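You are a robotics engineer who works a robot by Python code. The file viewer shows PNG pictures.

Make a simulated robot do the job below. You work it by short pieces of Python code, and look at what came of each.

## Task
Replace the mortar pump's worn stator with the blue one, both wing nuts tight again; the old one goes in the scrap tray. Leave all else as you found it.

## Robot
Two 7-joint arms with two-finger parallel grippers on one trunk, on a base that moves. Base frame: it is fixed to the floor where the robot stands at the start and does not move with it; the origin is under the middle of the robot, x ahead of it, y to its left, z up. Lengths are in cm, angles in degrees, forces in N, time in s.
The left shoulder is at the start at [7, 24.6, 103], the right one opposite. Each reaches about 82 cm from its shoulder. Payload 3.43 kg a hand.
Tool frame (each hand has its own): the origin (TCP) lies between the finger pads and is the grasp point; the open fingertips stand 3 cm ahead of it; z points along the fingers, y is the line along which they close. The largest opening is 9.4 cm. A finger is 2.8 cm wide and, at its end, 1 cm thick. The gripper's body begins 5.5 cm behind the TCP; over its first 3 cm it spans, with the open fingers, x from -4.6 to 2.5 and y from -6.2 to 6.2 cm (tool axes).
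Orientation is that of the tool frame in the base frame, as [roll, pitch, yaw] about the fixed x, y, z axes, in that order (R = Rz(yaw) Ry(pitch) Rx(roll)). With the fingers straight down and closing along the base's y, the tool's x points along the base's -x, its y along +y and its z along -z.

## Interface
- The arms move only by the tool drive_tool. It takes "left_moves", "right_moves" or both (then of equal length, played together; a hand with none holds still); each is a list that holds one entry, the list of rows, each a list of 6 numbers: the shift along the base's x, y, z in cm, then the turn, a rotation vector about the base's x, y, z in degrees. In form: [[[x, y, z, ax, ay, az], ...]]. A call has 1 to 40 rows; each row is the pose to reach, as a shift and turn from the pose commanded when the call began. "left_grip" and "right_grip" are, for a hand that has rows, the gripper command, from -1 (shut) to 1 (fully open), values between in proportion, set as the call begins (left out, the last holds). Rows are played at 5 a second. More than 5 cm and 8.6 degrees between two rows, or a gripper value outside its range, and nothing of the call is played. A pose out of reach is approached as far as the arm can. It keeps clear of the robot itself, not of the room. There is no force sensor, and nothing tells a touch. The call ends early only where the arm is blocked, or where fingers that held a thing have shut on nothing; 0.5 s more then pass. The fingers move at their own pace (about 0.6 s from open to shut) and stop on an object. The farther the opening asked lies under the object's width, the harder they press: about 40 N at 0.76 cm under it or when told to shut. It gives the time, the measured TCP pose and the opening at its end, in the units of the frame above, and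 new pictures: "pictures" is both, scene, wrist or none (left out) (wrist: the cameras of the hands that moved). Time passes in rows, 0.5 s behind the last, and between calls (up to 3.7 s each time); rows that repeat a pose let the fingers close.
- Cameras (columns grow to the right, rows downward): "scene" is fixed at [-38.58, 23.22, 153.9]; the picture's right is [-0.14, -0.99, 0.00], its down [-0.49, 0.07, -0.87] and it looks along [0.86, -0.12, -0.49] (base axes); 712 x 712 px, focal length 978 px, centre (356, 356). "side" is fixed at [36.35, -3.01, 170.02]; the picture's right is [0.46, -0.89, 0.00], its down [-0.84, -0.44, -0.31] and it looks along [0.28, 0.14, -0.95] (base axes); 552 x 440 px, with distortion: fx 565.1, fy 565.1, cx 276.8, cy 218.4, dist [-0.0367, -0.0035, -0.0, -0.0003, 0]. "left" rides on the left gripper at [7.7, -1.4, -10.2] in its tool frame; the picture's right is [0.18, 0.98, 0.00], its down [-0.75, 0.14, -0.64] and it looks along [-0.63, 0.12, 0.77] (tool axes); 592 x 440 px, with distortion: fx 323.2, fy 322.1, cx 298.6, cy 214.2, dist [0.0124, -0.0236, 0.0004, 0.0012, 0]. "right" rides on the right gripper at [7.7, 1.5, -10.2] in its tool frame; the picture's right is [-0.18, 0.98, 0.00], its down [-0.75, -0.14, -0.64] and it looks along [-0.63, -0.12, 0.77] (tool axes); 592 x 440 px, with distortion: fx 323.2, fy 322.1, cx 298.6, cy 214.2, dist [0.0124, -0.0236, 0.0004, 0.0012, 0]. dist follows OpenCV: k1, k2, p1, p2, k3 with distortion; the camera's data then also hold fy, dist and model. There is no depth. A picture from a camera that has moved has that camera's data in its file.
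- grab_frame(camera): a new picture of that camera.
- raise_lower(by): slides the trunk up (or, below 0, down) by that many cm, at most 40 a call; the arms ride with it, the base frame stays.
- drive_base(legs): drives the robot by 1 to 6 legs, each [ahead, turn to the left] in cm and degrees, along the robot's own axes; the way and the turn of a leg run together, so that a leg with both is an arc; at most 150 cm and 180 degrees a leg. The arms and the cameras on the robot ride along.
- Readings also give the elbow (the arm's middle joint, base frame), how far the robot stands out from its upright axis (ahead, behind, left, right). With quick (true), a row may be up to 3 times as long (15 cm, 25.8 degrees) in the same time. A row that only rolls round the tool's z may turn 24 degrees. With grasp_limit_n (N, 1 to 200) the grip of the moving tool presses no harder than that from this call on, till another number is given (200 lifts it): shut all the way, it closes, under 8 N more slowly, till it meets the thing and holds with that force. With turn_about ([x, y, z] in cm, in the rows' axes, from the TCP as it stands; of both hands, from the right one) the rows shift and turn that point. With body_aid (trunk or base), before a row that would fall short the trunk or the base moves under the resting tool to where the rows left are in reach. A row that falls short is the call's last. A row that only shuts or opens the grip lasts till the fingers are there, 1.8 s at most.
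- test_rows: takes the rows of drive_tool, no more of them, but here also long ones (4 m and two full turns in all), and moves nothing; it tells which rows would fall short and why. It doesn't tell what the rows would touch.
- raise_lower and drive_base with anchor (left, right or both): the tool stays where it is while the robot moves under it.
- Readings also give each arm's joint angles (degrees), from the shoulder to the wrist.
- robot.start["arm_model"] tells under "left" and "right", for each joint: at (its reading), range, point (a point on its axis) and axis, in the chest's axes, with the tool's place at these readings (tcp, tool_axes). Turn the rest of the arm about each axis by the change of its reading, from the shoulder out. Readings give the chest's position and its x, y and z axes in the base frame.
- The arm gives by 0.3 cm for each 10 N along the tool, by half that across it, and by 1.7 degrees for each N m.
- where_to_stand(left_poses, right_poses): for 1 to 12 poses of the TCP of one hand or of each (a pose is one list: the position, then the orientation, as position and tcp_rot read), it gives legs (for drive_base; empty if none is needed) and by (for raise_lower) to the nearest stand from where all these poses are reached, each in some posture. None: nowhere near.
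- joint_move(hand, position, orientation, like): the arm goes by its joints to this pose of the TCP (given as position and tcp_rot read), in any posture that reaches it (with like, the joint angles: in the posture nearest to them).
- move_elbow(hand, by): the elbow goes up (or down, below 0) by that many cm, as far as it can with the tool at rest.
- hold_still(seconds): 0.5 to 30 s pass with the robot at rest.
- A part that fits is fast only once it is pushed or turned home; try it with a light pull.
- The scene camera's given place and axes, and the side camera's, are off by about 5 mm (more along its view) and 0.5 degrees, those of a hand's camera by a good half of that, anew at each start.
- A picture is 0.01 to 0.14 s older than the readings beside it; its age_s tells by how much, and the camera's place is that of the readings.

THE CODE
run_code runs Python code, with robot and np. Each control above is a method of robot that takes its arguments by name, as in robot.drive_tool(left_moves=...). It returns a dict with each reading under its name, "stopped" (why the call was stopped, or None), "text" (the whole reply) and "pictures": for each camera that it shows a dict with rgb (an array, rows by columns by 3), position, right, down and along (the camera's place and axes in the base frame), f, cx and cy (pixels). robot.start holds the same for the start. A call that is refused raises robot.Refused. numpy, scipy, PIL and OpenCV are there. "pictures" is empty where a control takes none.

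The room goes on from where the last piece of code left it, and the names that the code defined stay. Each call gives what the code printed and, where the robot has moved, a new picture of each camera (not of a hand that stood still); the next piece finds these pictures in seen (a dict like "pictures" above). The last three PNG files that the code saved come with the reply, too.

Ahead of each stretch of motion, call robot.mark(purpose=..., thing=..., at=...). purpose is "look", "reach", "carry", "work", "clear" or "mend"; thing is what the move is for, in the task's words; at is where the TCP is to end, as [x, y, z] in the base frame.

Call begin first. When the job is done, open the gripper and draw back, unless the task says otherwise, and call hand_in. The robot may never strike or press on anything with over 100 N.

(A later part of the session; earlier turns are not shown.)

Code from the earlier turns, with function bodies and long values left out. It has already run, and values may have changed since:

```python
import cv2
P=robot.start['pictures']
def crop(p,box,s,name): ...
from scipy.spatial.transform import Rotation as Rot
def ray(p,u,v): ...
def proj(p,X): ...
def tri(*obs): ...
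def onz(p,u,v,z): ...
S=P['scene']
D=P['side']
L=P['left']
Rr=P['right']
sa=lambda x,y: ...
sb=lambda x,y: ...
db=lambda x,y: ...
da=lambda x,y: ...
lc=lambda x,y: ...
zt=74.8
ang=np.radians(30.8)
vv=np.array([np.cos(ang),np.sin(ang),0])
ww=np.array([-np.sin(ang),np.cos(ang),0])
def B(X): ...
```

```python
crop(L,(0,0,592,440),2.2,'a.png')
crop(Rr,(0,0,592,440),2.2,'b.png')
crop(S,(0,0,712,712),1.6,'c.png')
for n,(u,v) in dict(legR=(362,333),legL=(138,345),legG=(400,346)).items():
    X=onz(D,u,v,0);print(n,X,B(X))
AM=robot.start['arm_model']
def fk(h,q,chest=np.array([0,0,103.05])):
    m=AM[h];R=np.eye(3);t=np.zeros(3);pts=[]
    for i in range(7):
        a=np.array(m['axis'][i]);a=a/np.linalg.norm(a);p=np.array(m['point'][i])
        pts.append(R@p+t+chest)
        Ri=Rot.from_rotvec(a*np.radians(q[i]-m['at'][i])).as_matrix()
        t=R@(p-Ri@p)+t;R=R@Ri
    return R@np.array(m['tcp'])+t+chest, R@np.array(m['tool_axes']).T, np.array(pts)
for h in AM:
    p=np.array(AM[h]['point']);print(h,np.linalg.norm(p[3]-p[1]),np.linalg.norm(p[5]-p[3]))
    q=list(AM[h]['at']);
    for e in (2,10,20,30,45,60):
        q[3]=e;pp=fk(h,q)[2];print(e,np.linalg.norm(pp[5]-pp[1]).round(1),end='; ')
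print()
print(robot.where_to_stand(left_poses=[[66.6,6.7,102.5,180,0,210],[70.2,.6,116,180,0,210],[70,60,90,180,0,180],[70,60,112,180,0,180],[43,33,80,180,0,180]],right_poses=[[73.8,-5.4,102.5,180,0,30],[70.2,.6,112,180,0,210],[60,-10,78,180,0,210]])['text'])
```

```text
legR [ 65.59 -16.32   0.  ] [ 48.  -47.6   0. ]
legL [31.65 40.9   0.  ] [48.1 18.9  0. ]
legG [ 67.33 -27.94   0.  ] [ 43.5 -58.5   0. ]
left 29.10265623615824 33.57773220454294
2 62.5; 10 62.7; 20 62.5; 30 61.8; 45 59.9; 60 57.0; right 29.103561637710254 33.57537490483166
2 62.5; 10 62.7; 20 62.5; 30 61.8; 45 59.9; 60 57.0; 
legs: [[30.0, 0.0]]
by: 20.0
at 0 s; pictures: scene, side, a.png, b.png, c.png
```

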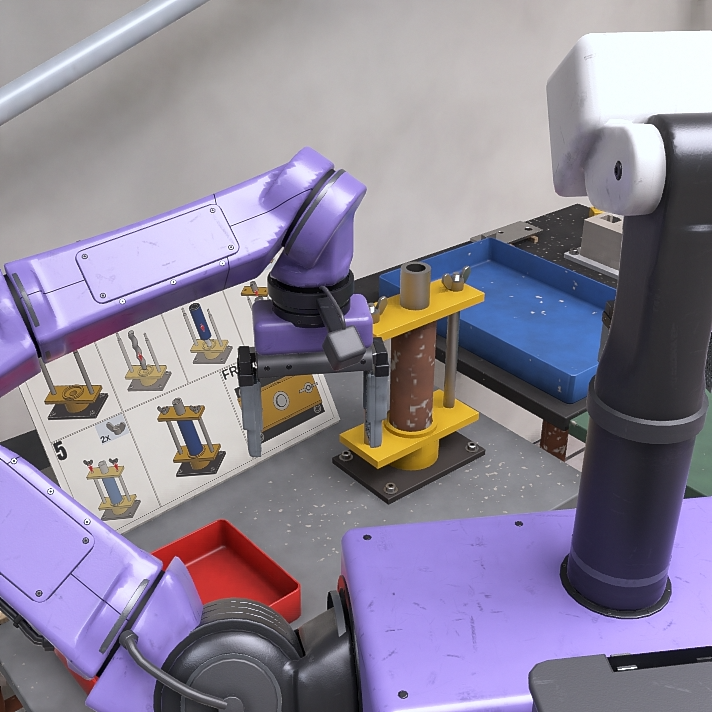

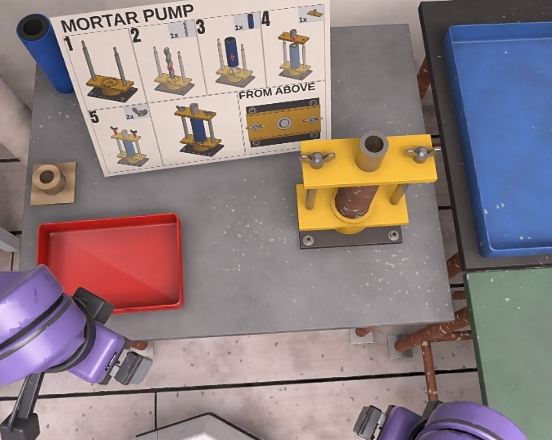

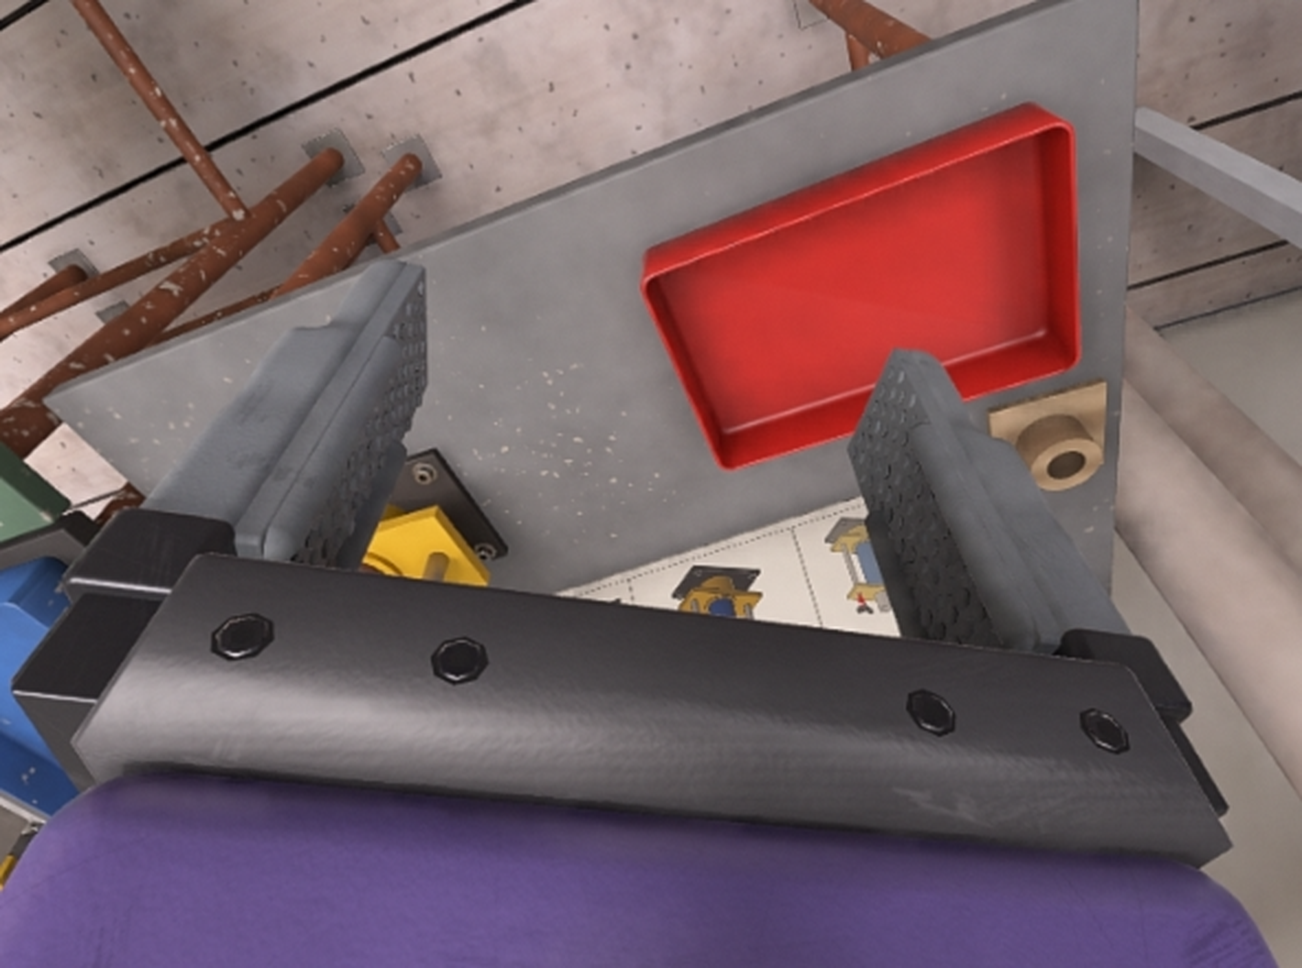

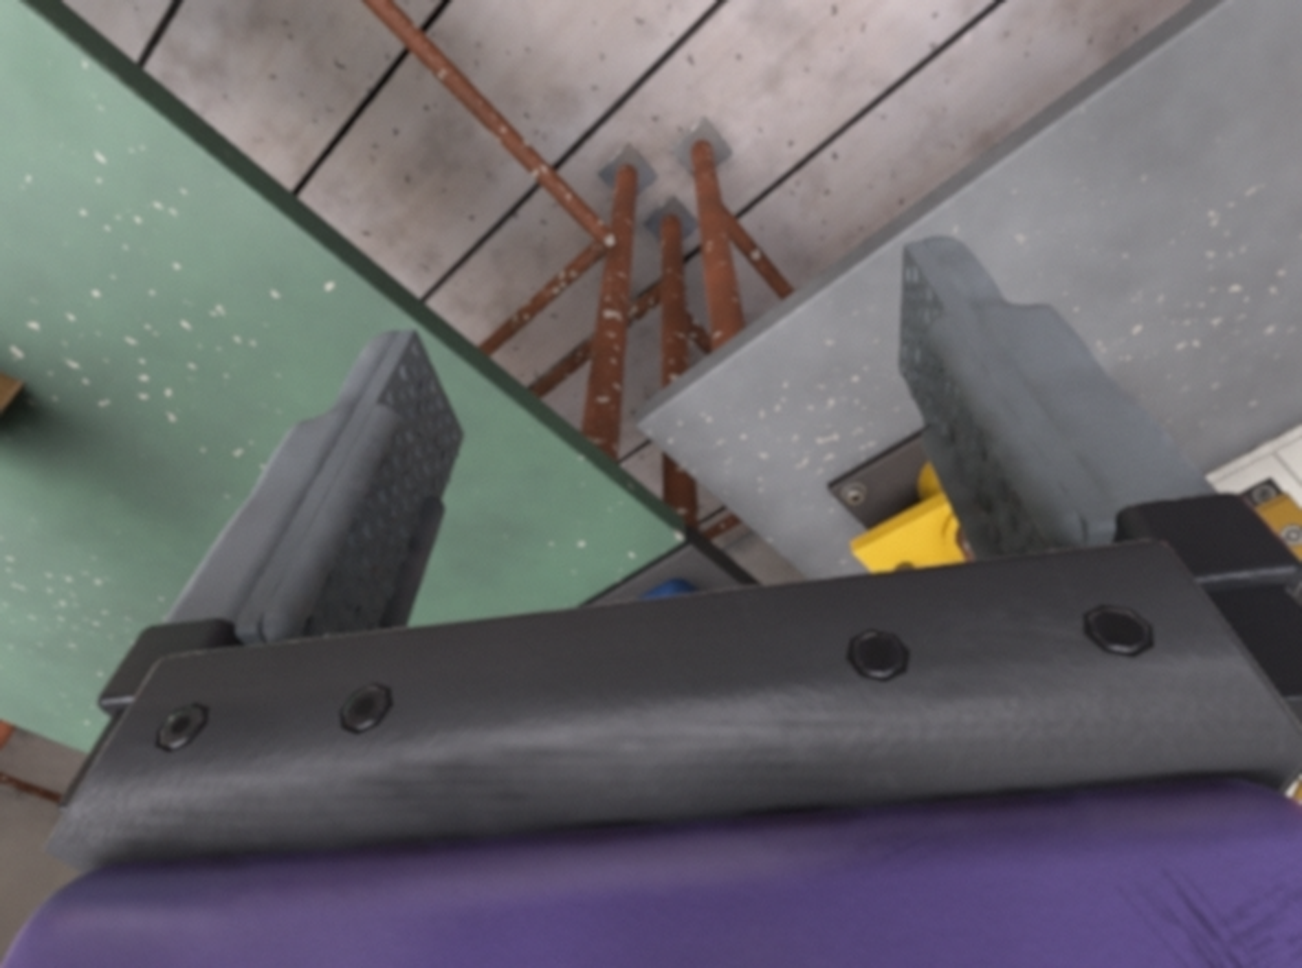

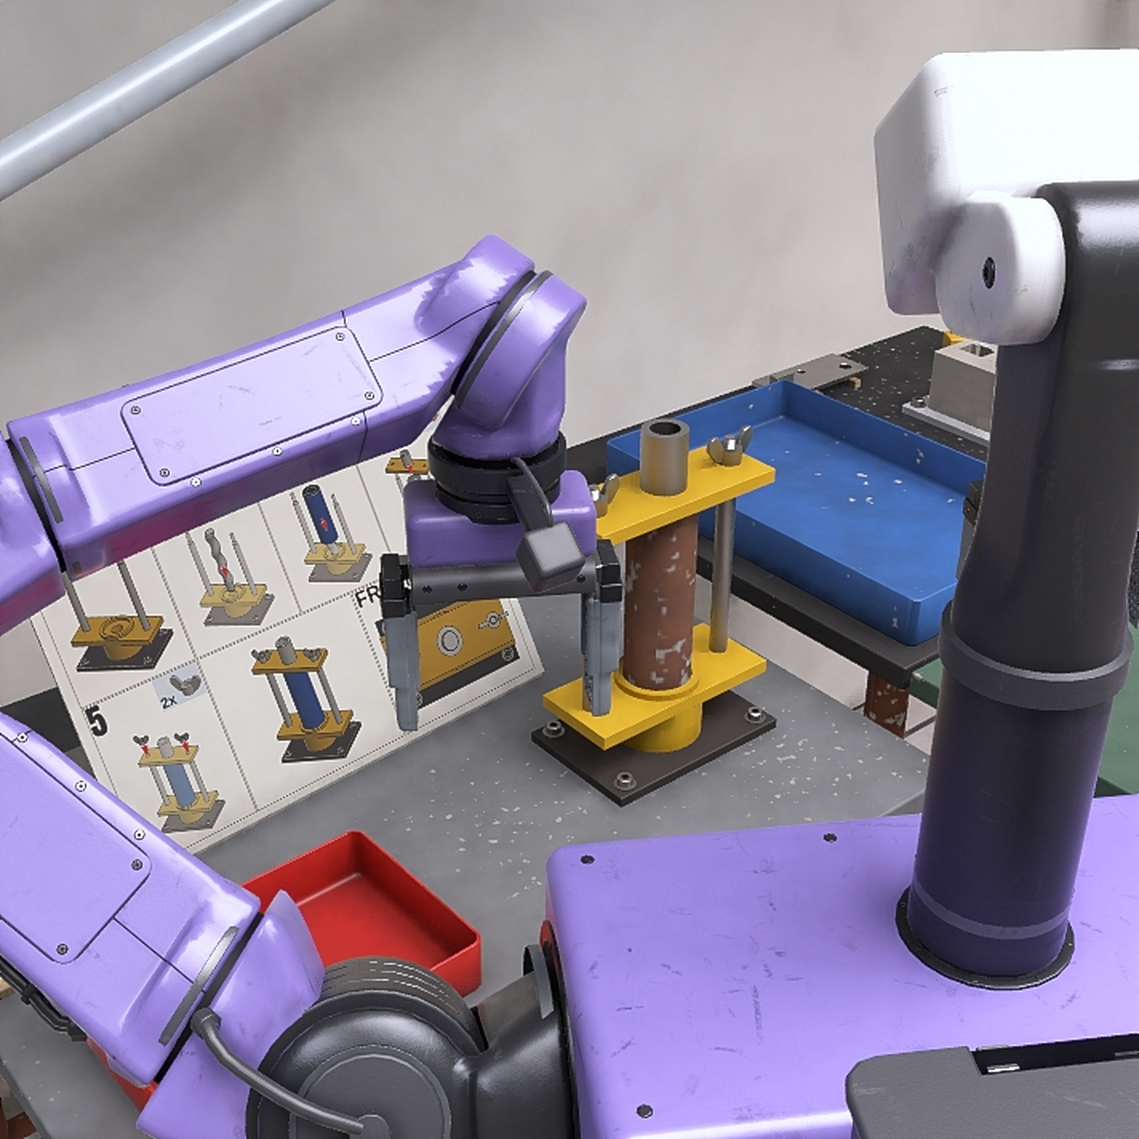

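```python
X=onz(L,520,58,0);print('post',X,B(X)); X=onz(D,20,248,0);print(X,B(X))
for z in (0,20,40,60): 
    X=onz(L,592,100,z);print(z,X,B(X), proj(L,[*onz(L,520,58,0)[:2],z]))
X=onz(L,525,150,0);print('wall',X,B(X));X=onz(L,590,132,0);print('wall',X,B(X))
from scipy.optimize import least_squares
def Rdown(yaw): return Rot.from_euler('xyz',[180,0,yaw],degrees=True).as_matrix()
def ik(h,pos,R,q0,chest,w=0.002):
    rng=np.array(AM[h]['range'])
    q0=np.clip(np.array(q0,float),rng[:,0]+.5,rng[:,1]-.5)
    def f(q):
        p,Rq,_=fk(h,q,chest)
        return np.r_[p-pos,np.degrees(Rot.from_matrix(Rq@R.T).as_rotvec())*.5,w*(q-q0)]
    r=least_squares(f,q0,bounds=(rng[:,0],rng[:,1]))
    return r.x,np.linalg.norm(r.fun[:6])
def track(h,q,poses,chest,n=8,verbose=True):
    p0,R0,_=fk(h,q,chest)
    for p,R in poses:
        p=np.array(p,float);rv=Rot.from_matrix(R@R0.T).as_rotvec();em=0
        for s in np.linspace(0,1,n+1)[1:]:
            q,e=ik(h,p0+(p-p0)*s,Rot.from_rotvec(rv*s).as_matrix()@R0,q,chest);em=max(em,e)
        if verbose: print(p.round(1),q.round(0),round(em,2),'elbow',fk(h,q,chest)[2][3].round(0))
        p0,R0=p,R
    return q
for up in (8,16):
    ch=np.array([22,0,103.05+up]);print('up',up)
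    track('left',AM['left']['at'],[([66.6,6.7,102.5],Rdown(210.8)),([54,11,78],Rdown(210.8)),([70,.6,116],Rdown(210.8)),([70,60,112],Rdown(300.8)),([70,60,90],Rdown(300.8))],ch)
    track('right',AM['right']['at'],[([73.8,-5.4,102.5],Rdown(120.8)),([60,-10,78],Rdown(210.8)),([70,.6,112],Rdown(210.8))],ch)
```

```text
post [39.28 93.82  0.  ] [81.8 60.5  0. ]
[39.67 89.59  0.  ] [79.9 56.6  0. ]
0 [ 46.95 128.96   0.  ] [106.4  86.7   0. ] [519.96760913  57.95082496]
20 [ 43.06 109.58  20.  ] [93.1 72.1 20. ] [555.55286128  76.86056778]
40 [39.17 90.21 40.  ] [79.8 57.4 40. ] [603.92437366 103.35367352]
60 [35.28 70.83 60.  ] [66.6 42.8 60. ] [670.92132961 142.90289945]
wall [ 70.46 117.12   0.  ] [120.5  64.5   0. ]
wall [ 58.31 137.64  -0.  ] [120.6  88.4  -0. ]
up 8
[ 66.6   6.7 102.5] [ 122.   30.   72.  105.   86.  100. -111.] 0.0 elbow [ 52.  37. 124.]
[54. 11. 78.] [ 99.  38.  54. 131.  54.  73. -75.] 0.0 elbow [ 53.  40. 113.]
[ 70.    0.6 116. ] [ 131.   12.   76.   75.   89.  119. -130.] 0.0 elbow [ 51.  28. 129.]
[ 70.  60. 112.] [ 145.   63.   41.   57.   59.  131. -121.] 0.0 elbow [ 39.  49. 122.]
[70. 60. 90.] [123.  76.  45.  71.  72.  96. -97.] 0.0 elbow [ 38.  52. 114.]
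[ 73.8  -5.4 102.5] [144.   2.  34.  86.  -1. -77. 119.] 0.0 elbow [ 48. -24. 133.]
[ 60. -10.  78.] [122.  11.  32. 119. -65. -39.  61.] 0.0 elbow [ 55. -29. 124.]
[ 70.    0.6 112. ] [ 140.    6.   58.   79.   -5. -101.   54.] 0.0 elbow [ 49. -25. 132.]
up 16
[ 66.6   6.7 102.5] [ 114.   30.   69.  108.   81.   91. -104.] 0.0 elbow [ 54.  37. 129.]
[54. 11. 78.] [ 88.  33.  50. 121.  46.  67. -71.] 0.0 elbow [ 54.  38. 116.]
[ 70.    0.6 116. ] [ 122.   16.   76.   85.   86.  109. -119.] 0.0 elbow [ 54.  30. 134.]
[ 70.  60. 112.] [ 136.   72.   50.   67.   58.  122. -111.] 0.0 elbow [ 38.  52. 126.]
[70. 60. 90.] [106.  74.  50.  68.  80.  82. -93.] 0.0 elbow [ 39.  52. 120.]
[ 73.8  -5.4 102.5] [136.   0.  32.  89.  -9. -65. 117.] 0.0 elbow [ 51. -23. 138.]
[ 60. -10.  78.] [112.   1.  25. 110. -74. -28.  66.] 0.0 elbow [ 57. -24. 127.]
[ 70.    0.6 112. ] [135.   7.  55.  86. -16. -87.  52.] 0.0 elbow [ 51. -26. 138.]
at 0 s; pictures: none, as the robot has not moved
```

```python
robot.mark(purpose='reach',thing='wing nuts of the mortar pump',at=[53.7,16.6,119.3])
r=robot.raise_lower(by=12);print(r['stopped'])
r=robot.drive_base(legs=[[22,0]]);print(r['text'])
last=r
```

```text
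None
t: 4.3
left_position: [53.76, 16.59, 119.55]
left_tcp_rot: [-180.0, 0.0, 180.0]
left_finger_gap: 9.39
left_joint angles: [146.2, 54.1, 76.5, 123.4, 91.7, 124.0, -153.9]
left_elbow: [40.27, 46.37, 130.53]
right_position: [60.27, -18.17, 118.2]
right_tcp_rot: [180.0, 0.1, -180.0]
right_finger_gap: 9.42
right_joint angles: [168.4, 39.3, 40.8, 114.8, -5.2, -102.4, 78.5]
right_elbow: [36.01, -41.61, 137.96]
trunk travel left (down, up): [-73.0, 11.0]
robot x, y, heading: [22.01, -0.03, 0.2]
stands out: [43.5, 27.2, 53.2, 49.2]
chest position: [22.0, 0.01, 114.95]
chest axes: [[1.0, 0.0, 0.0008], [0.0, 1.0, 0.0], [-0.0008, 0.0, 1.0]]
at 4 s; pictures: scene, right, left, side
```

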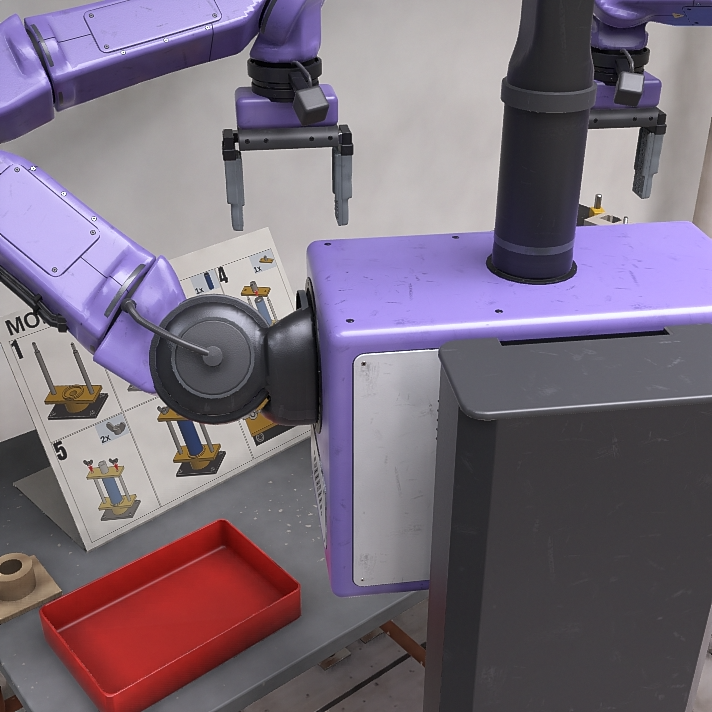

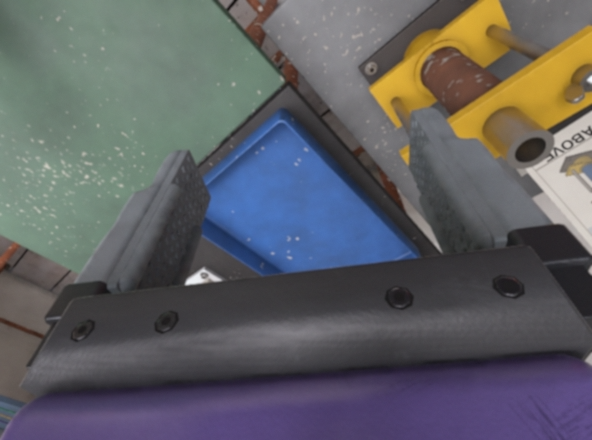

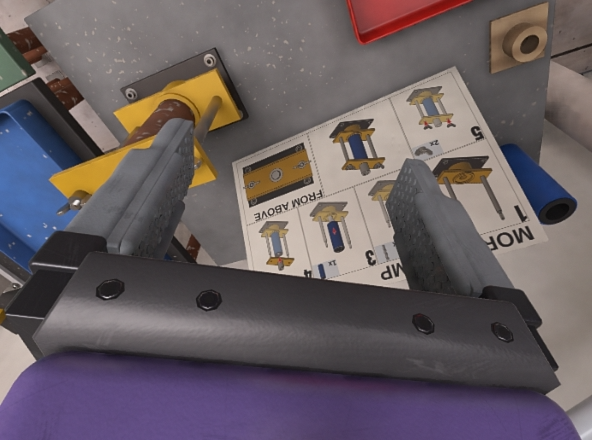

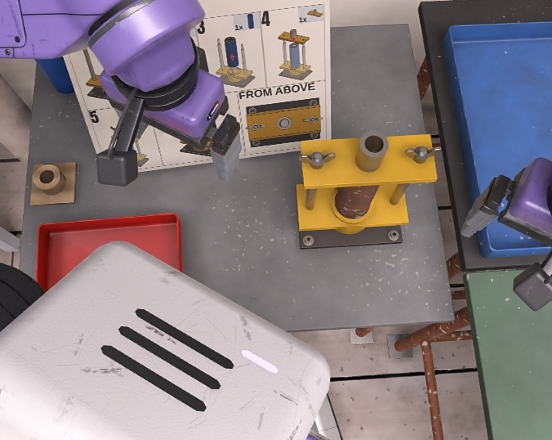

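```python
P1=dict(seen)
for k,v in P1.items(): print(k,v['position'],v['along'])
crop(P1['left'],(40,35,260,225),6,'a.png')
crop(P1['left'],(412,0,592,260),5,'b.png')
crop(P1['right'],(350,0,592,190),5.5,'c.png')
```

```text
scene [-38.58  23.22 153.9 ] [ 0.8633 -0.1202 -0.4902]
right [ 52.44 -16.78 128.34] [ 0.6314 -0.1167 -0.7667]
left [ 46.    15.19 129.67] [ 0.6325  0.118  -0.7655]
side [ 36.35  -3.01 170.02] [ 0.2755  0.1441 -0.9504]
at 4 s; pictures: a.png, b.png, c.png
```

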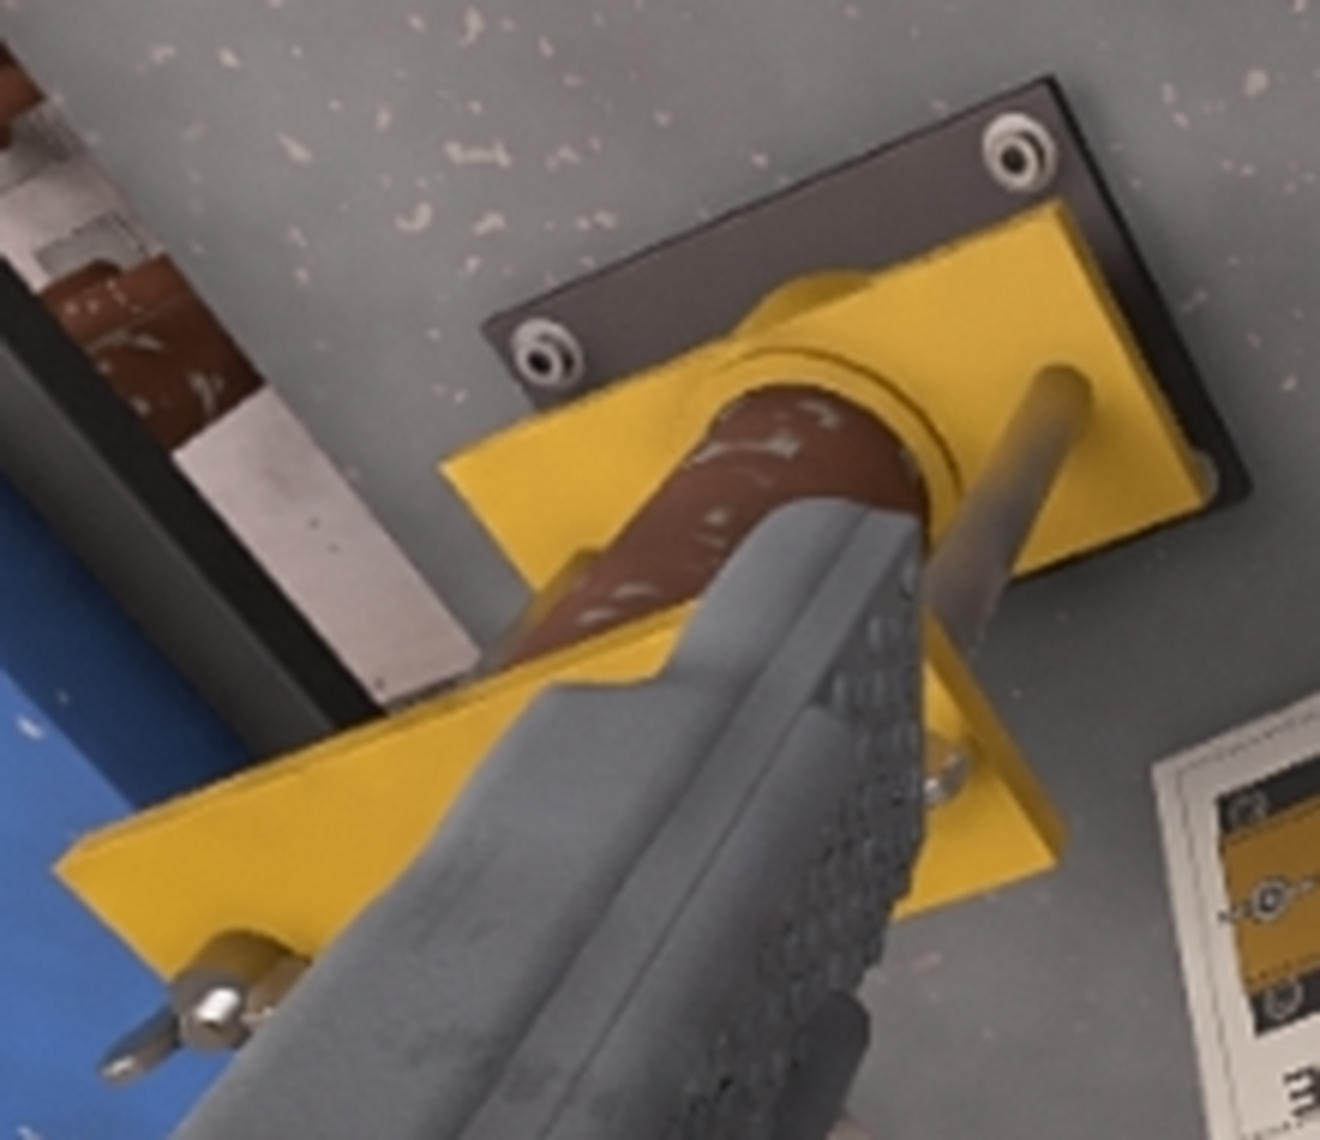

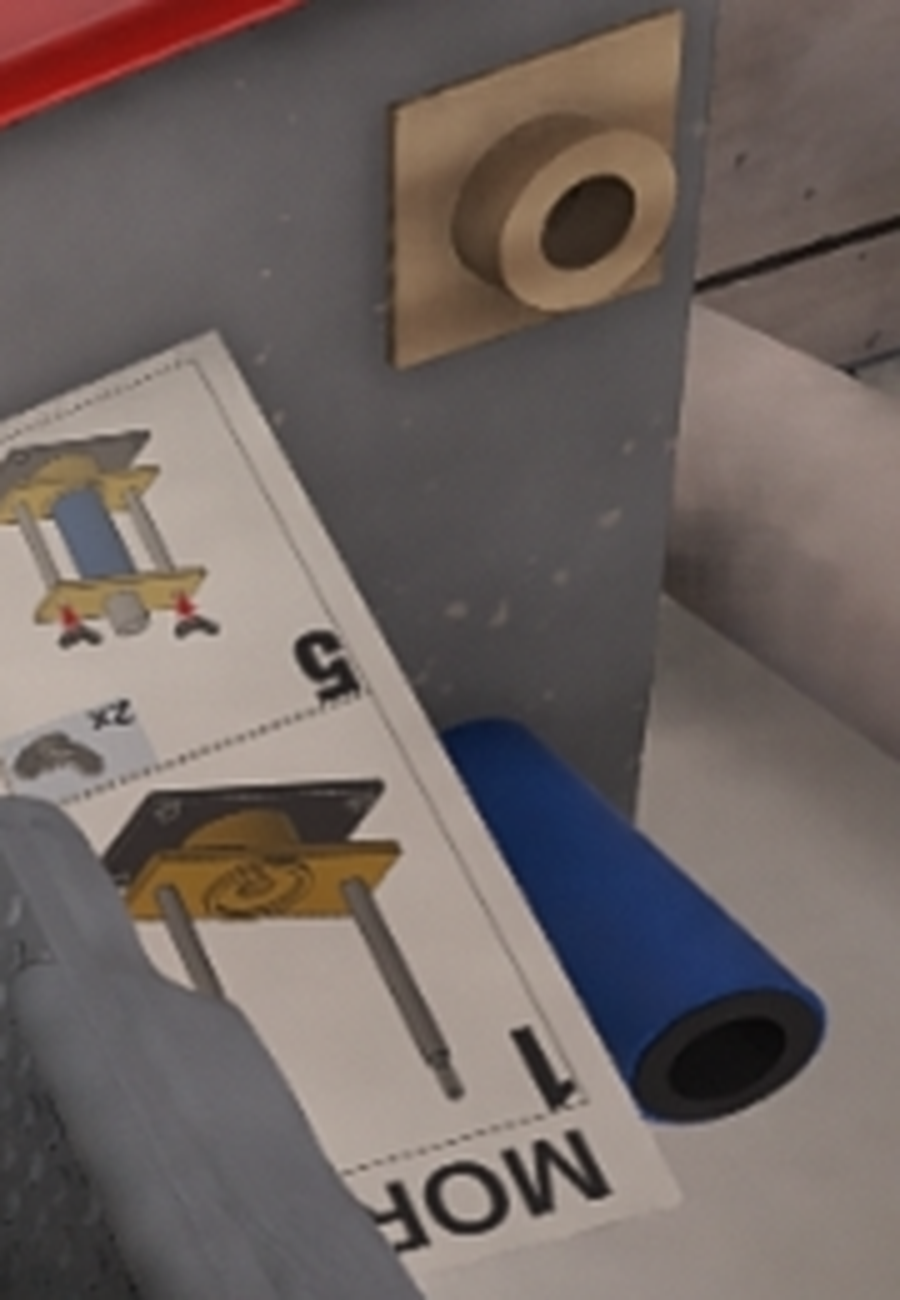

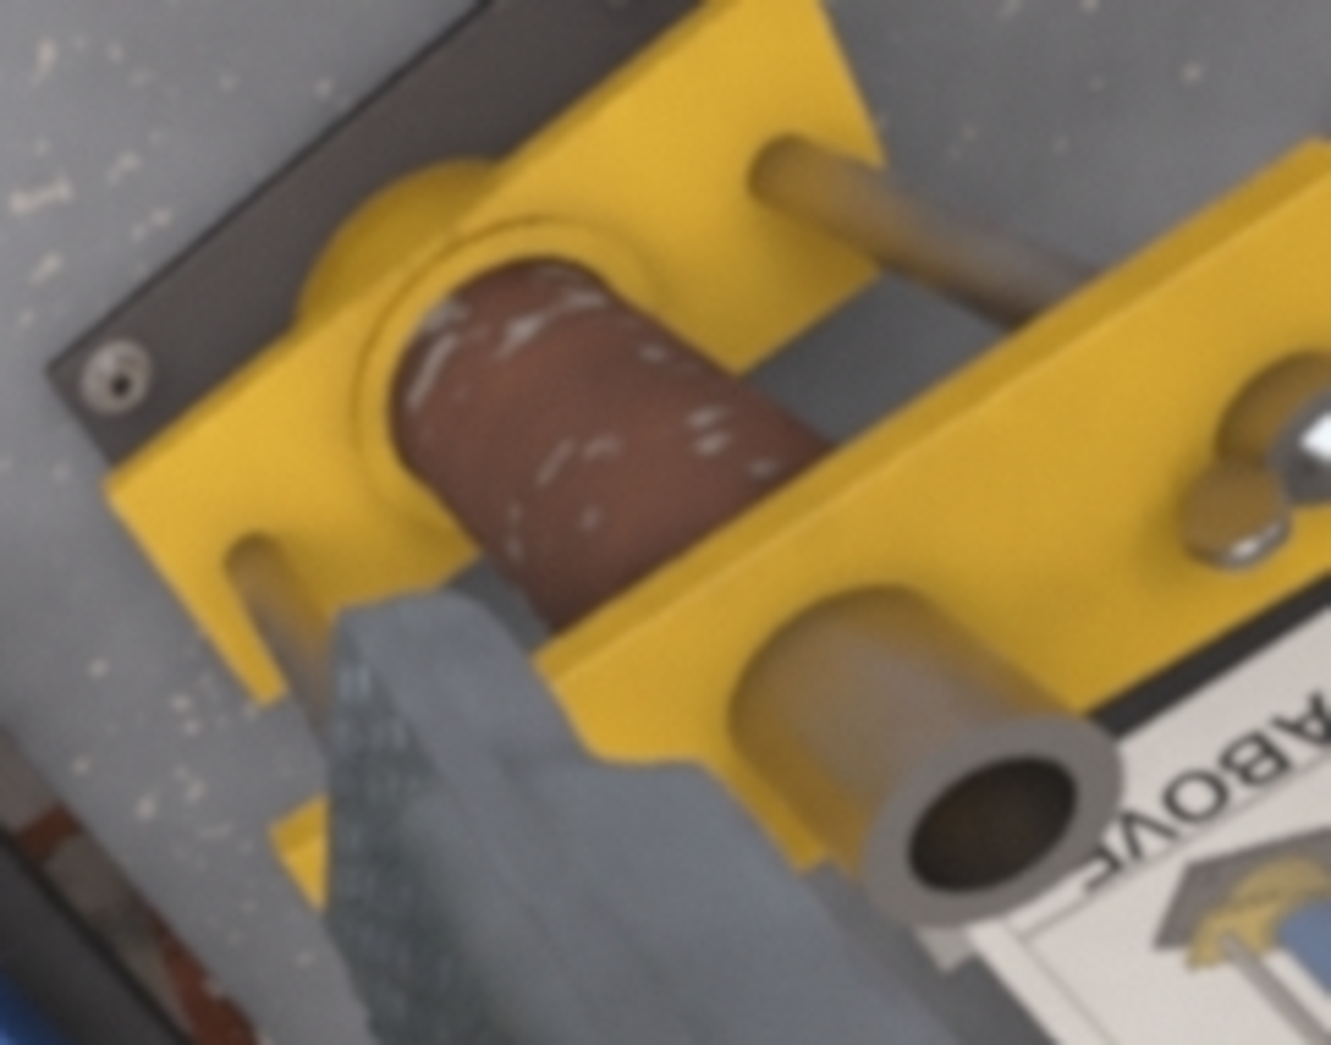

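```python
crop(P1['scene'],(200,170,380,260),7,'a.png')
crop(P1['scene'],(0,500,160,640),7,'b.png')
crop(P1['side'],(190,100,290,200),10,'c.png')
```

```text
at 4 s; pictures: a.png, b.png, c.png
```

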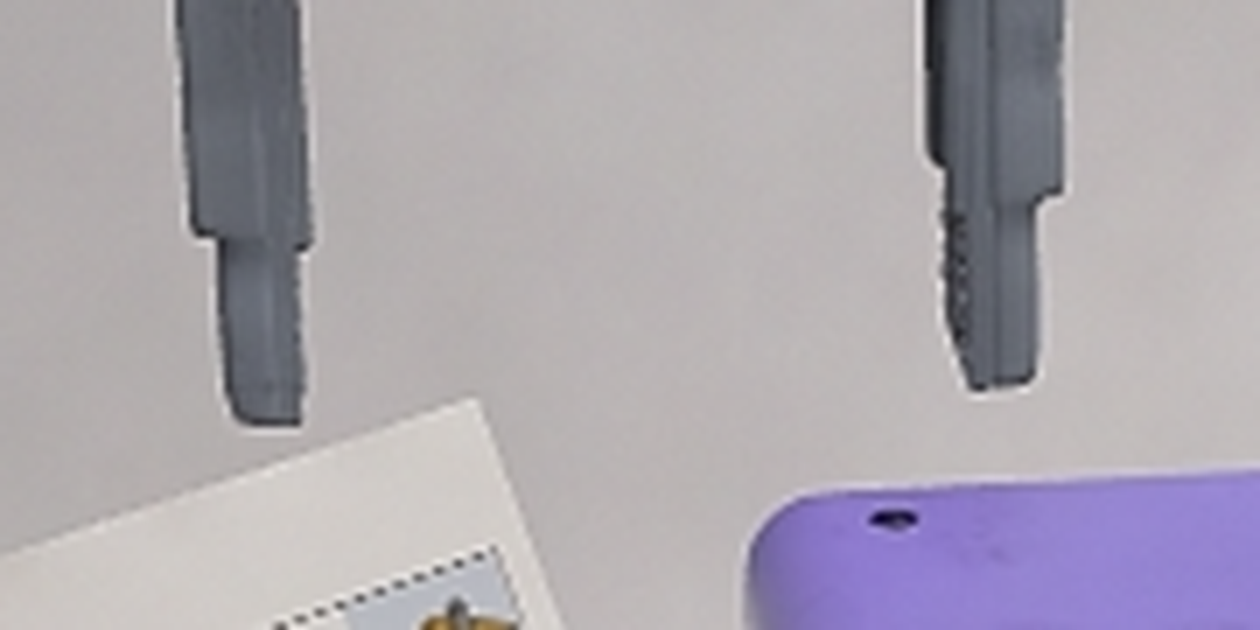

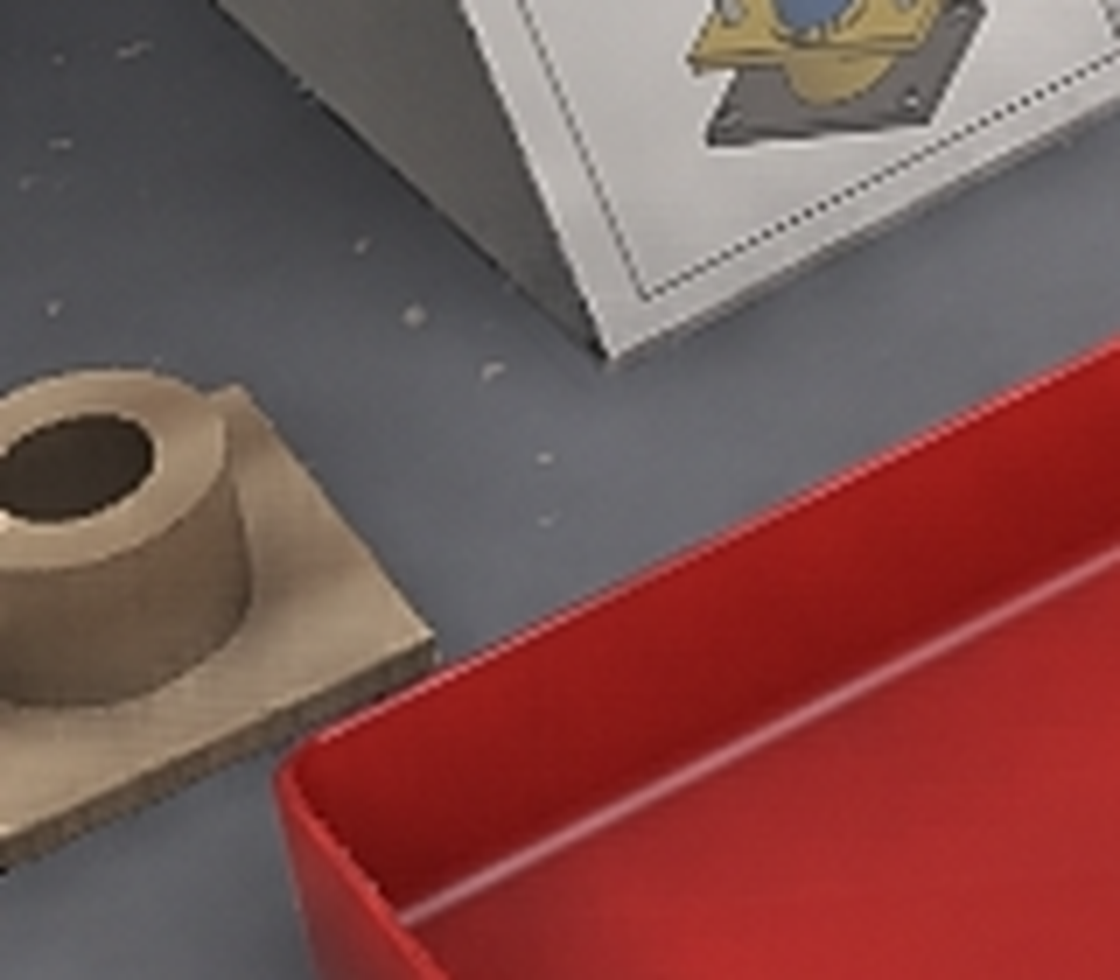

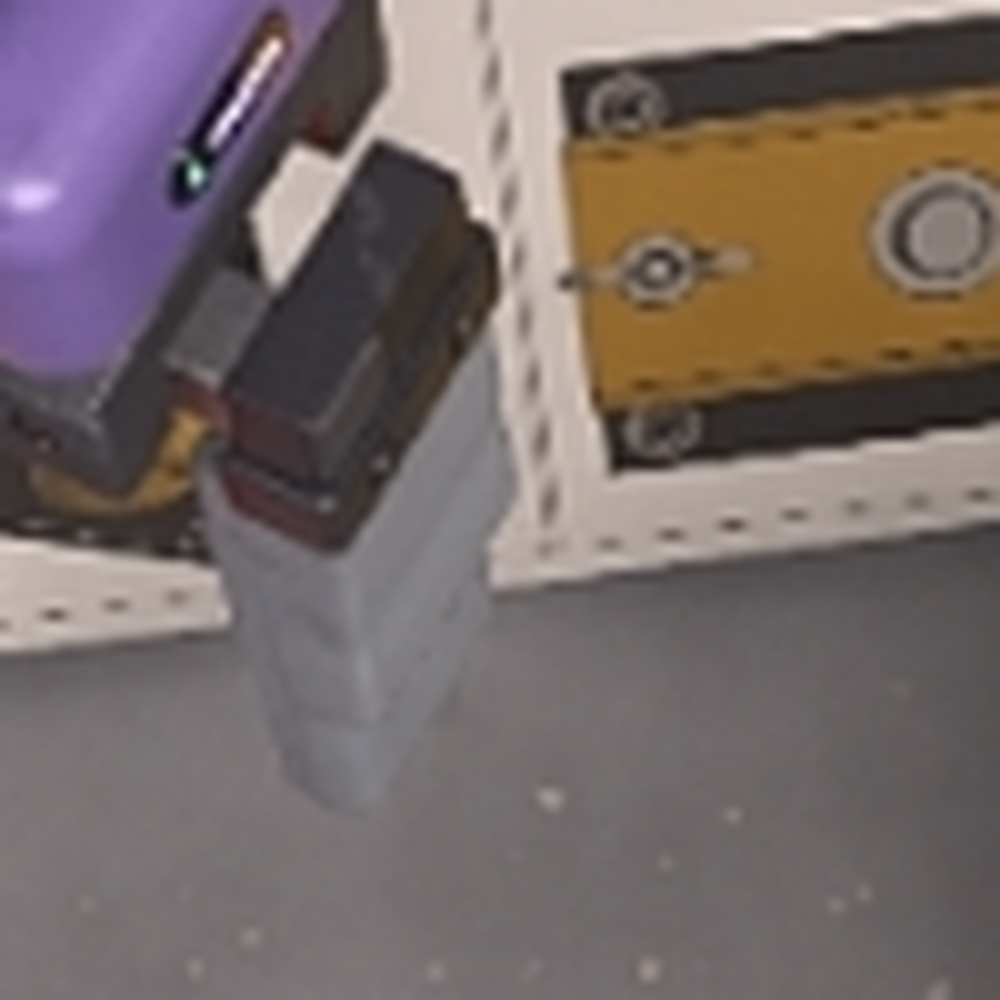

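```python
views={'S':('scene',S),'D':('side',D),'L0':('left',L),'R0':('right',Rr),'L1':('left',P1['left']),'R1':('right',P1['right'])}
obs=[]
def add(view,x0,y0,s,sig=0.6,**pts):
    for n,(x,y) in pts.items(): obs.append((view,n,x0+x/s,y0+y/s,sig))
add('S',320,240,7,outlet=(671,192),tfNR=(1152,372))
add('S',320,240,7,sig=1,rodR=(955,235),rodL=(358,450))
add('S',320,380,7,lfNR=(1112,230),lfNL=(408,572),lfFL=(136,382),lfFR=(836,63),bNL=(480,840),bNR=(1158,492),boltNL=(495,738),boltNR=(1065,450),boltFL=(182,510),cardBR=(141,277))
add('S',0,500,7,holder=(72,467),hNR=(433,633),hFR=(239,386),cardBL=(612,357))
add('S',200,170,7,cardTR=(478,398))
add('D',270,100,6,outlet=(625,263),tfNR=(1003,470),tfNL=(205,518),tfFL=(184,246),tfFR=(964,206),lfNR=(832,735),lfNL=(176,774),lfFL=(156,508),bNL=(182,886),bNR=(792,850),boltNL=(231,835),boltNR=(745,803))
add('D',270,100,6,sig=1,rodR=(912,298),rodL=(283,332))
add('D',0,0,4,holder=(186,707),hNL=(121,820),hNR=(302,810),hFR=(305,648),cardBL=(420,707))
add('D',0,0,8,blue=(264,216),cardTL=(401,137))
add('L0',150,0,3,lfNL=(147,690),bNL=(143,614),boltNL=(129,647),holder=(1003,633),hNL=(1058,521),hNR=(899,562),boltFL=(211,755))
add('L1',40,35,6,boltNL=(1014,160),boltNR=(539,361),bNL=(1047,80),bNR=(481,329),lfNR=(440,467),lfNL=(1055,207),lfFL=(1203,505),tfNR=(54,870),tfFL=(1057,863),cardBR=(1152,770))
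add('L1',412,0,5,holder=(588,221),hNL=(683,12),hNR=(396,109),hFR=(399,369),cardBL=(216,331),blue=(727,1058),cardTL=(682,1203))
add('R1',350,0,5.5,outlet=(992,824),boltNR=(121,384),bNR=(47,374),lfNR=(105,487),lfFR=(263,706),tfNR=(275,848))
add('R0',0,0,2.2,sig=.8,boltNR=(855,495),bNR=(830,486),lfNR=(851,547),cardBR=(1207,478))
# fingertip corners
def toolR(r,h): return Rot.from_euler('xyz',r[h+'_tcp_rot'],degrees=True).as_matrix()
tipobs=[('S',robot.start,'left',1,261.2,456.5),('S',robot.start,'left',-1,370.7,447.4),('S',last,'left',1,243.1,231),('S',last,'left',-1,338.9,225.9),
 ('L0',robot.start,'left',-1,193.3,121.3),('L0',robot.start,'left',1,406,158.7),('L1',last,'left',-1,193.3,121.3),('L1',last,'left',1,406,158.7),
 ('R0',robot.start,'right',-1,187.5,150.5),('R0',robot.start,'right',1,411,110.5),('R1',last,'right',-1,187.5,150.5),('R1',last,'right',1,411,110.5)]
cams=['scene','side','left','right']
def corr(p,e,n=None):
    M=np.array([p['right'],p['down'],p['along']]).T
    q=dict(p);pos=p['position']+M@e[:3];M=M@Rot.from_rotvec(np.radians(e[3:])).as_matrix()
    if n is not None: pos=pos+n[:3];M=Rot.from_rotvec(np.radians(n[3:])).as_matrix()@M
    q['position']=pos;q['right'],q['down'],q['along']=M.T;return q
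levels=[['tfNR','tfNL','tfFL','tfFR'],['lfNR','lfNL','lfFL','lfFR'],['boltNL','boltNR','boltFL'],['bNL','bNR'],['cardBL','cardBR'],['cardTL','cardTR'],['hNL','hNR','hFR'],['rodL','rodR']]
def BA(show=True):
    global E,PT,VW
    names=sorted({o[1] for o in obs});hv=[v for v in views if views[v][0] in('left','right')]
    X0=[]
    for n in names:
        oo=[(views[o[0]][1],o[2],o[3]) for o in obs if o[1]==n]
        X0.append(tri(*oo)[0] if len(oo)>1 else onz(*oo[0],99))
    x0=np.r_[np.zeros(24),np.zeros(6*len(hv)),.7,np.ravel(X0)]
    def un(x):
        E={c:x[6*i:6*i+6] for i,c in enumerate(cams)};N={v:x[24+6*i:30+6*i] for i,v in enumerate(hv)}
        k=24+6*len(hv);return E,N,x[k],dict(zip(names,x[k+1:].reshape(-1,3)))
    def f(x):
        E,N,a,PT=un(x);V={v:corr(p,E[c],N.get(v)) for v,(c,p) in views.items()};res=[]
        for v in views:
            oo=[o for o in obs if o[0]==v]
            if oo: res.append(((proj(V[v],[PT[o[1]] for o in oo]).reshape(-1,2)-[o[2:4] for o in oo])/np.array([[o[4]] for o in oo])).ravel())
        for v,r,h,s,u,w in tipobs:
            X=np.array(r[h+'_position'])+toolR(r,h)@[a,s*r[h+'_finger_gap']/2,3]
            res.append((proj(V[v],X)-[u,w])/(1 if v=='S' else 2.5))
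        for c in cams: res.append(E[c]/(.45 if c in('scene','side') else .25))
        for v in hv: res.append(N[v]/[.04,.04,.04,.06,.06,.06])
        for l in levels:
            z=np.array([PT[n][2] for n in l if n in PT]);res.append((z-z.mean())/.03)
        return np.concatenate(res)
    r=least_squares(f,x0,loss='soft_l1',f_scale=2);E,N,a,PT=un(r.x)
    VW={v:corr(p,E[c],N.get(v)) for v,(c,p) in views.items()}
    sd=np.sqrt(np.diag(np.linalg.pinv(r.jac.T@r.jac)));SD=un(sd)[3]
    if show:
        print('cost',r.cost,'n',len(r.fun)-len(x0),'a',a)
        for c in cams: print(c,E[c].round(2))
        for n in names: print(n,PT[n].round(2),SD[n].round(2),B(PT[n]))
        for o in obs:
            e=proj(VW[o[0]],PT[o[1]])-o[2:4]
            if np.linalg.norm(e)>1.2: print('res',o[:2],e.round(1))
BA()
```

```text
cost 279.08490638381727 n 118 a 1.2484196989978151
scene [ 0.45  0.3  -0.71 -0.32  0.01  0.12]
side [ 0.3   0.61 -0.65  0.    0.04  0.11]
left [ 0.01 -0.18  0.16 -0.1   0.11 -0.  ]
right [ 0.04  0.13  0.82 -0.8  -0.52  0.27]
bNL [60.8   4.66 74.27] [0.27 0.12 0.19] [ 54.6 -27.1  74.3]
bNR [ 70.15 -10.79  74.26] [0.28 0.15 0.19] [ 54.7 -45.2  74.3]
blue [70.16 60.86 90.53] [0.4  0.57 0.57] [91.4 16.4 90.5]
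boltFL [70.83  8.94 75.21] [0.33 0.14 0.19] [ 65.4 -28.6  75.2]
boltNL [62.62  4.05 75.21] [0.27 0.12 0.19] [ 55.9 -28.6  75.2]
boltNR [70.48 -8.92 75.21] [0.28 0.14 0.19] [ 56.  -43.8  75.2]
cardBL [56.26 42.69 74.28] [0.28 0.16 0.23] [70.2  7.9 74.3]
cardBR [80.67  8.6  74.29] [0.39 0.16 0.23] [ 73.7 -33.9  74.3]
cardTL [ 68.75  51.92 100.  ] [0.34 0.4  0.39] [ 85.6   9.4 100. ]
cardTR [ 93.73  17.13 100.  ] [1.01 0.17 0.39] [ 89.3 -33.3 100. ]
hFR [56.22 49.01 74.41] [0.28 0.17 0.21] [73.4 13.3 74.4]
hNL [45.39 51.73 74.41] [0.27 0.18 0.21] [65.5 21.2 74.4]
hNR [49.45 44.86 74.4 ] [0.27 0.15 0.21] [65.4 13.2 74.4]
holder [50.77 50.35 77.54] [0.27 0.16 0.21] [69.4 17.3 77.5]
lfFL [69.26 10.   79.39] [0.27 0.12 0.18] [ 64.6 -26.9  79.4]
lfFR [79.   -5.88 79.38] [0.3  0.16 0.18] [ 64.9 -45.5  79.4]
lfNL [62.25  5.89 79.39] [0.26 0.11 0.18] [ 56.5 -26.8  79.4]
lfNR [ 71.87 -10.04  79.39] [0.28 0.14 0.18] [ 56.6 -45.4  79.4]
outlet [ 7.0520e+01 -4.0000e-02  1.0296e+02] [0.24 0.1  0.13] [ 60.6 -36.1 103. ]
rodL [ 66.77   6.23 100.04] [0.29 0.13 0.19] [ 60.5 -28.8 100. ]
rodR [ 74.15  -6.16 100.04] [0.31 0.15 0.19] [ 60.5 -43.3 100. ]
tfFL [68.66  9.64 97.74] [0.24 0.1  0.15] [ 63.9 -26.9  97.7]
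tfFR [78.25 -6.33 97.74] [0.28 0.14 0.15] [ 64.  -45.5  97.7]
tfNL [62.77  6.14 97.74] [0.24 0.13 0.15] [ 57.1 -26.9  97.7]
tfNR [72.35 -9.75 97.74] [0.25 0.11 0.14] [ 57.2 -45.4  97.7]
res ('D', 'hNR') [-1.2 -0.2]
res ('L0', 'lfNL') [-1.   2.4]
res ('L1', 'cardBR') [ 0.7 -1.9]
res ('R0', 'cardBR') [-63.1  30.6]
at 4 s; pictures: none, as the robot has not moved
```

```python
obs[:]=[o for o in obs if o[:2]!=('R0','cardBR')]
BA()
```

```text
cost 45.29027568152395 n 116 a 1.2442741066112228
scene [ 0.44  0.42 -0.66 -0.25  0.02  0.12]
side [ 0.19  0.62 -0.44  0.02  0.09  0.25]
left [ 0.03 -0.21  0.2  -0.17  0.04  0.08]
right [-0.01  0.17  0.76 -0.75 -0.3   0.03]
bNL [60.77  4.67 74.4 ] [0.27 0.11 0.19] [ 54.6 -27.1  74.4]
bNR [ 70.04 -10.73  74.4 ] [0.29 0.14 0.19] [ 54.7 -45.1  74.4]
blue [70.21 60.63 90.66] [0.4  0.56 0.56] [91.4 16.1 90.7]
boltFL [70.74  8.93 75.36] [0.33 0.13 0.19] [ 65.3 -28.6  75.4]
boltNL [62.58  4.07 75.35] [0.27 0.11 0.19] [ 55.8 -28.5  75.4]
boltNR [70.36 -8.86 75.35] [0.29 0.13 0.19] [ 55.9 -43.6  75.4]
cardBL [56.43 42.72 74.13] [0.28 0.15 0.22] [70.4  7.8 74.1]
cardBR [81.17  8.44 74.12] [0.35 0.15 0.23] [ 74.  -34.3  74.1]
cardTL [ 68.78  51.74 100.09] [0.34 0.4  0.39] [ 85.6   9.2 100.1]
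cardTR [ 93.69  17.12 100.09] [1.   0.16 0.39] [ 89.2 -33.3 100.1]
hFR [56.36 49.01 74.36] [0.29 0.17 0.21] [73.5 13.2 74.4]
hNL [45.54 51.75 74.36] [0.27 0.18 0.21] [65.6 21.1 74.4]
hNR [49.58 44.86 74.35] [0.27 0.15 0.21] [65.6 13.2 74.4]
holder [50.91 50.36 77.49] [0.27 0.16 0.21] [69.5 17.2 77.5]
lfFL [69.2  10.   79.54] [0.27 0.11 0.17] [ 64.6 -26.8  79.5]
lfFR [78.85 -5.81 79.54] [0.3  0.15 0.18] [ 64.8 -45.4  79.5]
lfNL [62.21  5.9  79.54] [0.26 0.11 0.17] [ 56.5 -26.8  79.5]
lfNR [71.74 -9.98 79.54] [0.28 0.13 0.17] [ 56.5 -45.3  79.5]
outlet [ 7.0370e+01 -1.0000e-02  1.0307e+02] [0.24 0.1  0.13] [ 60.4 -36.  103.1]
rodL [ 66.69   6.24 100.14] [0.29 0.12 0.18] [ 60.5 -28.8 100.1]
rodR [ 74.01  -6.12 100.14] [0.31 0.14 0.18] [ 60.4 -43.2 100.1]
tfFL [68.58  9.63 97.86] [0.24 0.09 0.15] [ 63.8 -26.8  97.9]
tfFR [78.09 -6.3  97.86] [0.28 0.14 0.15] [ 63.9 -45.4  97.9]
tfNL [62.7   6.15 97.86] [0.25 0.12 0.15] [ 57.  -26.8  97.9]
tfNR [72.21 -9.69 97.86] [0.25 0.1  0.14] [ 57.1 -45.3  97.9]
res ('L0', 'lfNL') [-0.9  2.7]
at 4 s; pictures: none, as the robot has not moved
```

```python
cmd={'left':[np.array([53.73,16.6,119.42]),Rdown(180)],'right':[np.array([60.3,-18.23,118.18]),Rdown(180)]}
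def rows_for(h,poses):
    p0,R0=cmd[h];out=[]
    for p,R in poses:
        out.append([*(np.array(p,float)-p0),*np.degrees(Rot.from_matrix(R@R0.T).as_rotvec())])
    return [[[float(x) for x in o] for o in out]]
def test(h,poses):
    r=robot.test_rows(**{h+'_moves':rows_for(h,poses)});print(r['text']);return r
nL=np.array([66.69,6.24,101.2]);nR=np.array([74.01,-6.14,101.2])
test('left',[(nL+[0,0,6],Rdown(180))]+[(nL,Rdown(y)) for y in range(180,90,-10)])
test('left',[(nL+[0,0,6],Rdown(180))]+[(nL,Rdown(y)) for y in (260,340,420,460,470,480,490,500,510,520,530,540)])
test('right',[(nR+[0,0,6],Rdown(180))]+[(nR,Rdown(y)) for y in range(120,10,-10)])
test('right',[(nR+[0,0,6],Rdown(180))]+[(nR,Rdown(y)) for y in (260,340,380,390,400,410,420,430,440,450,460)]);
ch=np.array([22,0,115])
for h,n in (('left',nL),('right',nR)):
    for j3 in (-20,0,20,40,60,80):
        q0=track(h,AM[h]['at'],[(n,Rdown(210.8))],ch,verbose=False)
        def f(q):
            p,Rq,_=fk(h,q,ch);return np.r_[p-n,np.degrees(Rot.from_matrix(Rq@Rdown(210.8).T).as_rotvec()),q[2]-j3]
        r=least_squares(f,q0);print(h,r.x.round(0),round(r.cost,3),fk(h,r.x,ch)[2][3].round(0))
```

```text
left hand would fall short: row 6, 7, 8, 9, 10 (row 6: joint 7 at its end (1 is at the shoulder); short by 0.0 cm and 4.0 degrees; another posture of the arm reaches the last pose; with body_aid the robot looks for a place from which the rows are in reach)
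left hand would fall short: row 4, 5, 6, 7, 8, 9 (row 4: joint 7 at its end (1 is at the shoulder); short by 0.0 cm and 84.0 degrees; another posture of the arm reaches the last pose; with body_aid the robot looks for a place from which the rows are in reach)
right hand would fall short: row 10, 11, 12 (row 10: the arm would meet the robot's body; short by 0.0 cm and 4.0 degrees; another posture of the arm reaches the last pose; with body_aid the robot looks for a place from which the rows are in reach)
right hand would fall short: row 4, 5, 6 (row 4: the arm would meet the robot's body; short by 0.0 cm and 25.0 degrees; another posture of the arm reaches the last pose; with body_aid the robot looks for a place from which the rows are in reach)
left [ 160.  -75.  -20.  106.  224.  103. -203.] 0.0 [ 34.  -3. 122.]
left [ 168.  -55.    0.  106.  216.   82. -187.] 0.0 [ 35.   1. 130.]
left [ 160.  -17.   20.  106.  176.   58. -147.] 0.0 [ 41.  15. 140.]
left [ 144.   11.   40.  106.  125.   66. -114.] 0.0 [ 48.  28. 137.]
left [ 126.   26.   60.  106.   95.   84. -106.] 0.0 [ 52.  35. 130.]
left [ 107.   32.   80.  106.   72.  103. -108.] 0.0 [ 54.  37. 122.]
right [145. -53. -20.  88.  83. -86. -17.] 0.0 [ 42.  -2. 129.]
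right [150. -34.  -0.  88.  54. -72. -10.] 0.0 [ 44.  -8. 134.]
right [145. -11.  20.  88.  15. -65.  11.] 0.0 [ 47. -18. 137.]
right [134.   8.  40.  88. -17. -73.  35.] 0.0 [ 51. -27. 134.]
right [120.  20.  60.  88. -34. -88.  52.] 0.0 [ 54. -32. 128.]
right [ 105.   25.   80.   88.  -44. -105.   64.] 0.0 [ 56. -34. 121.]
at 4 s; pictures: scene, side
```

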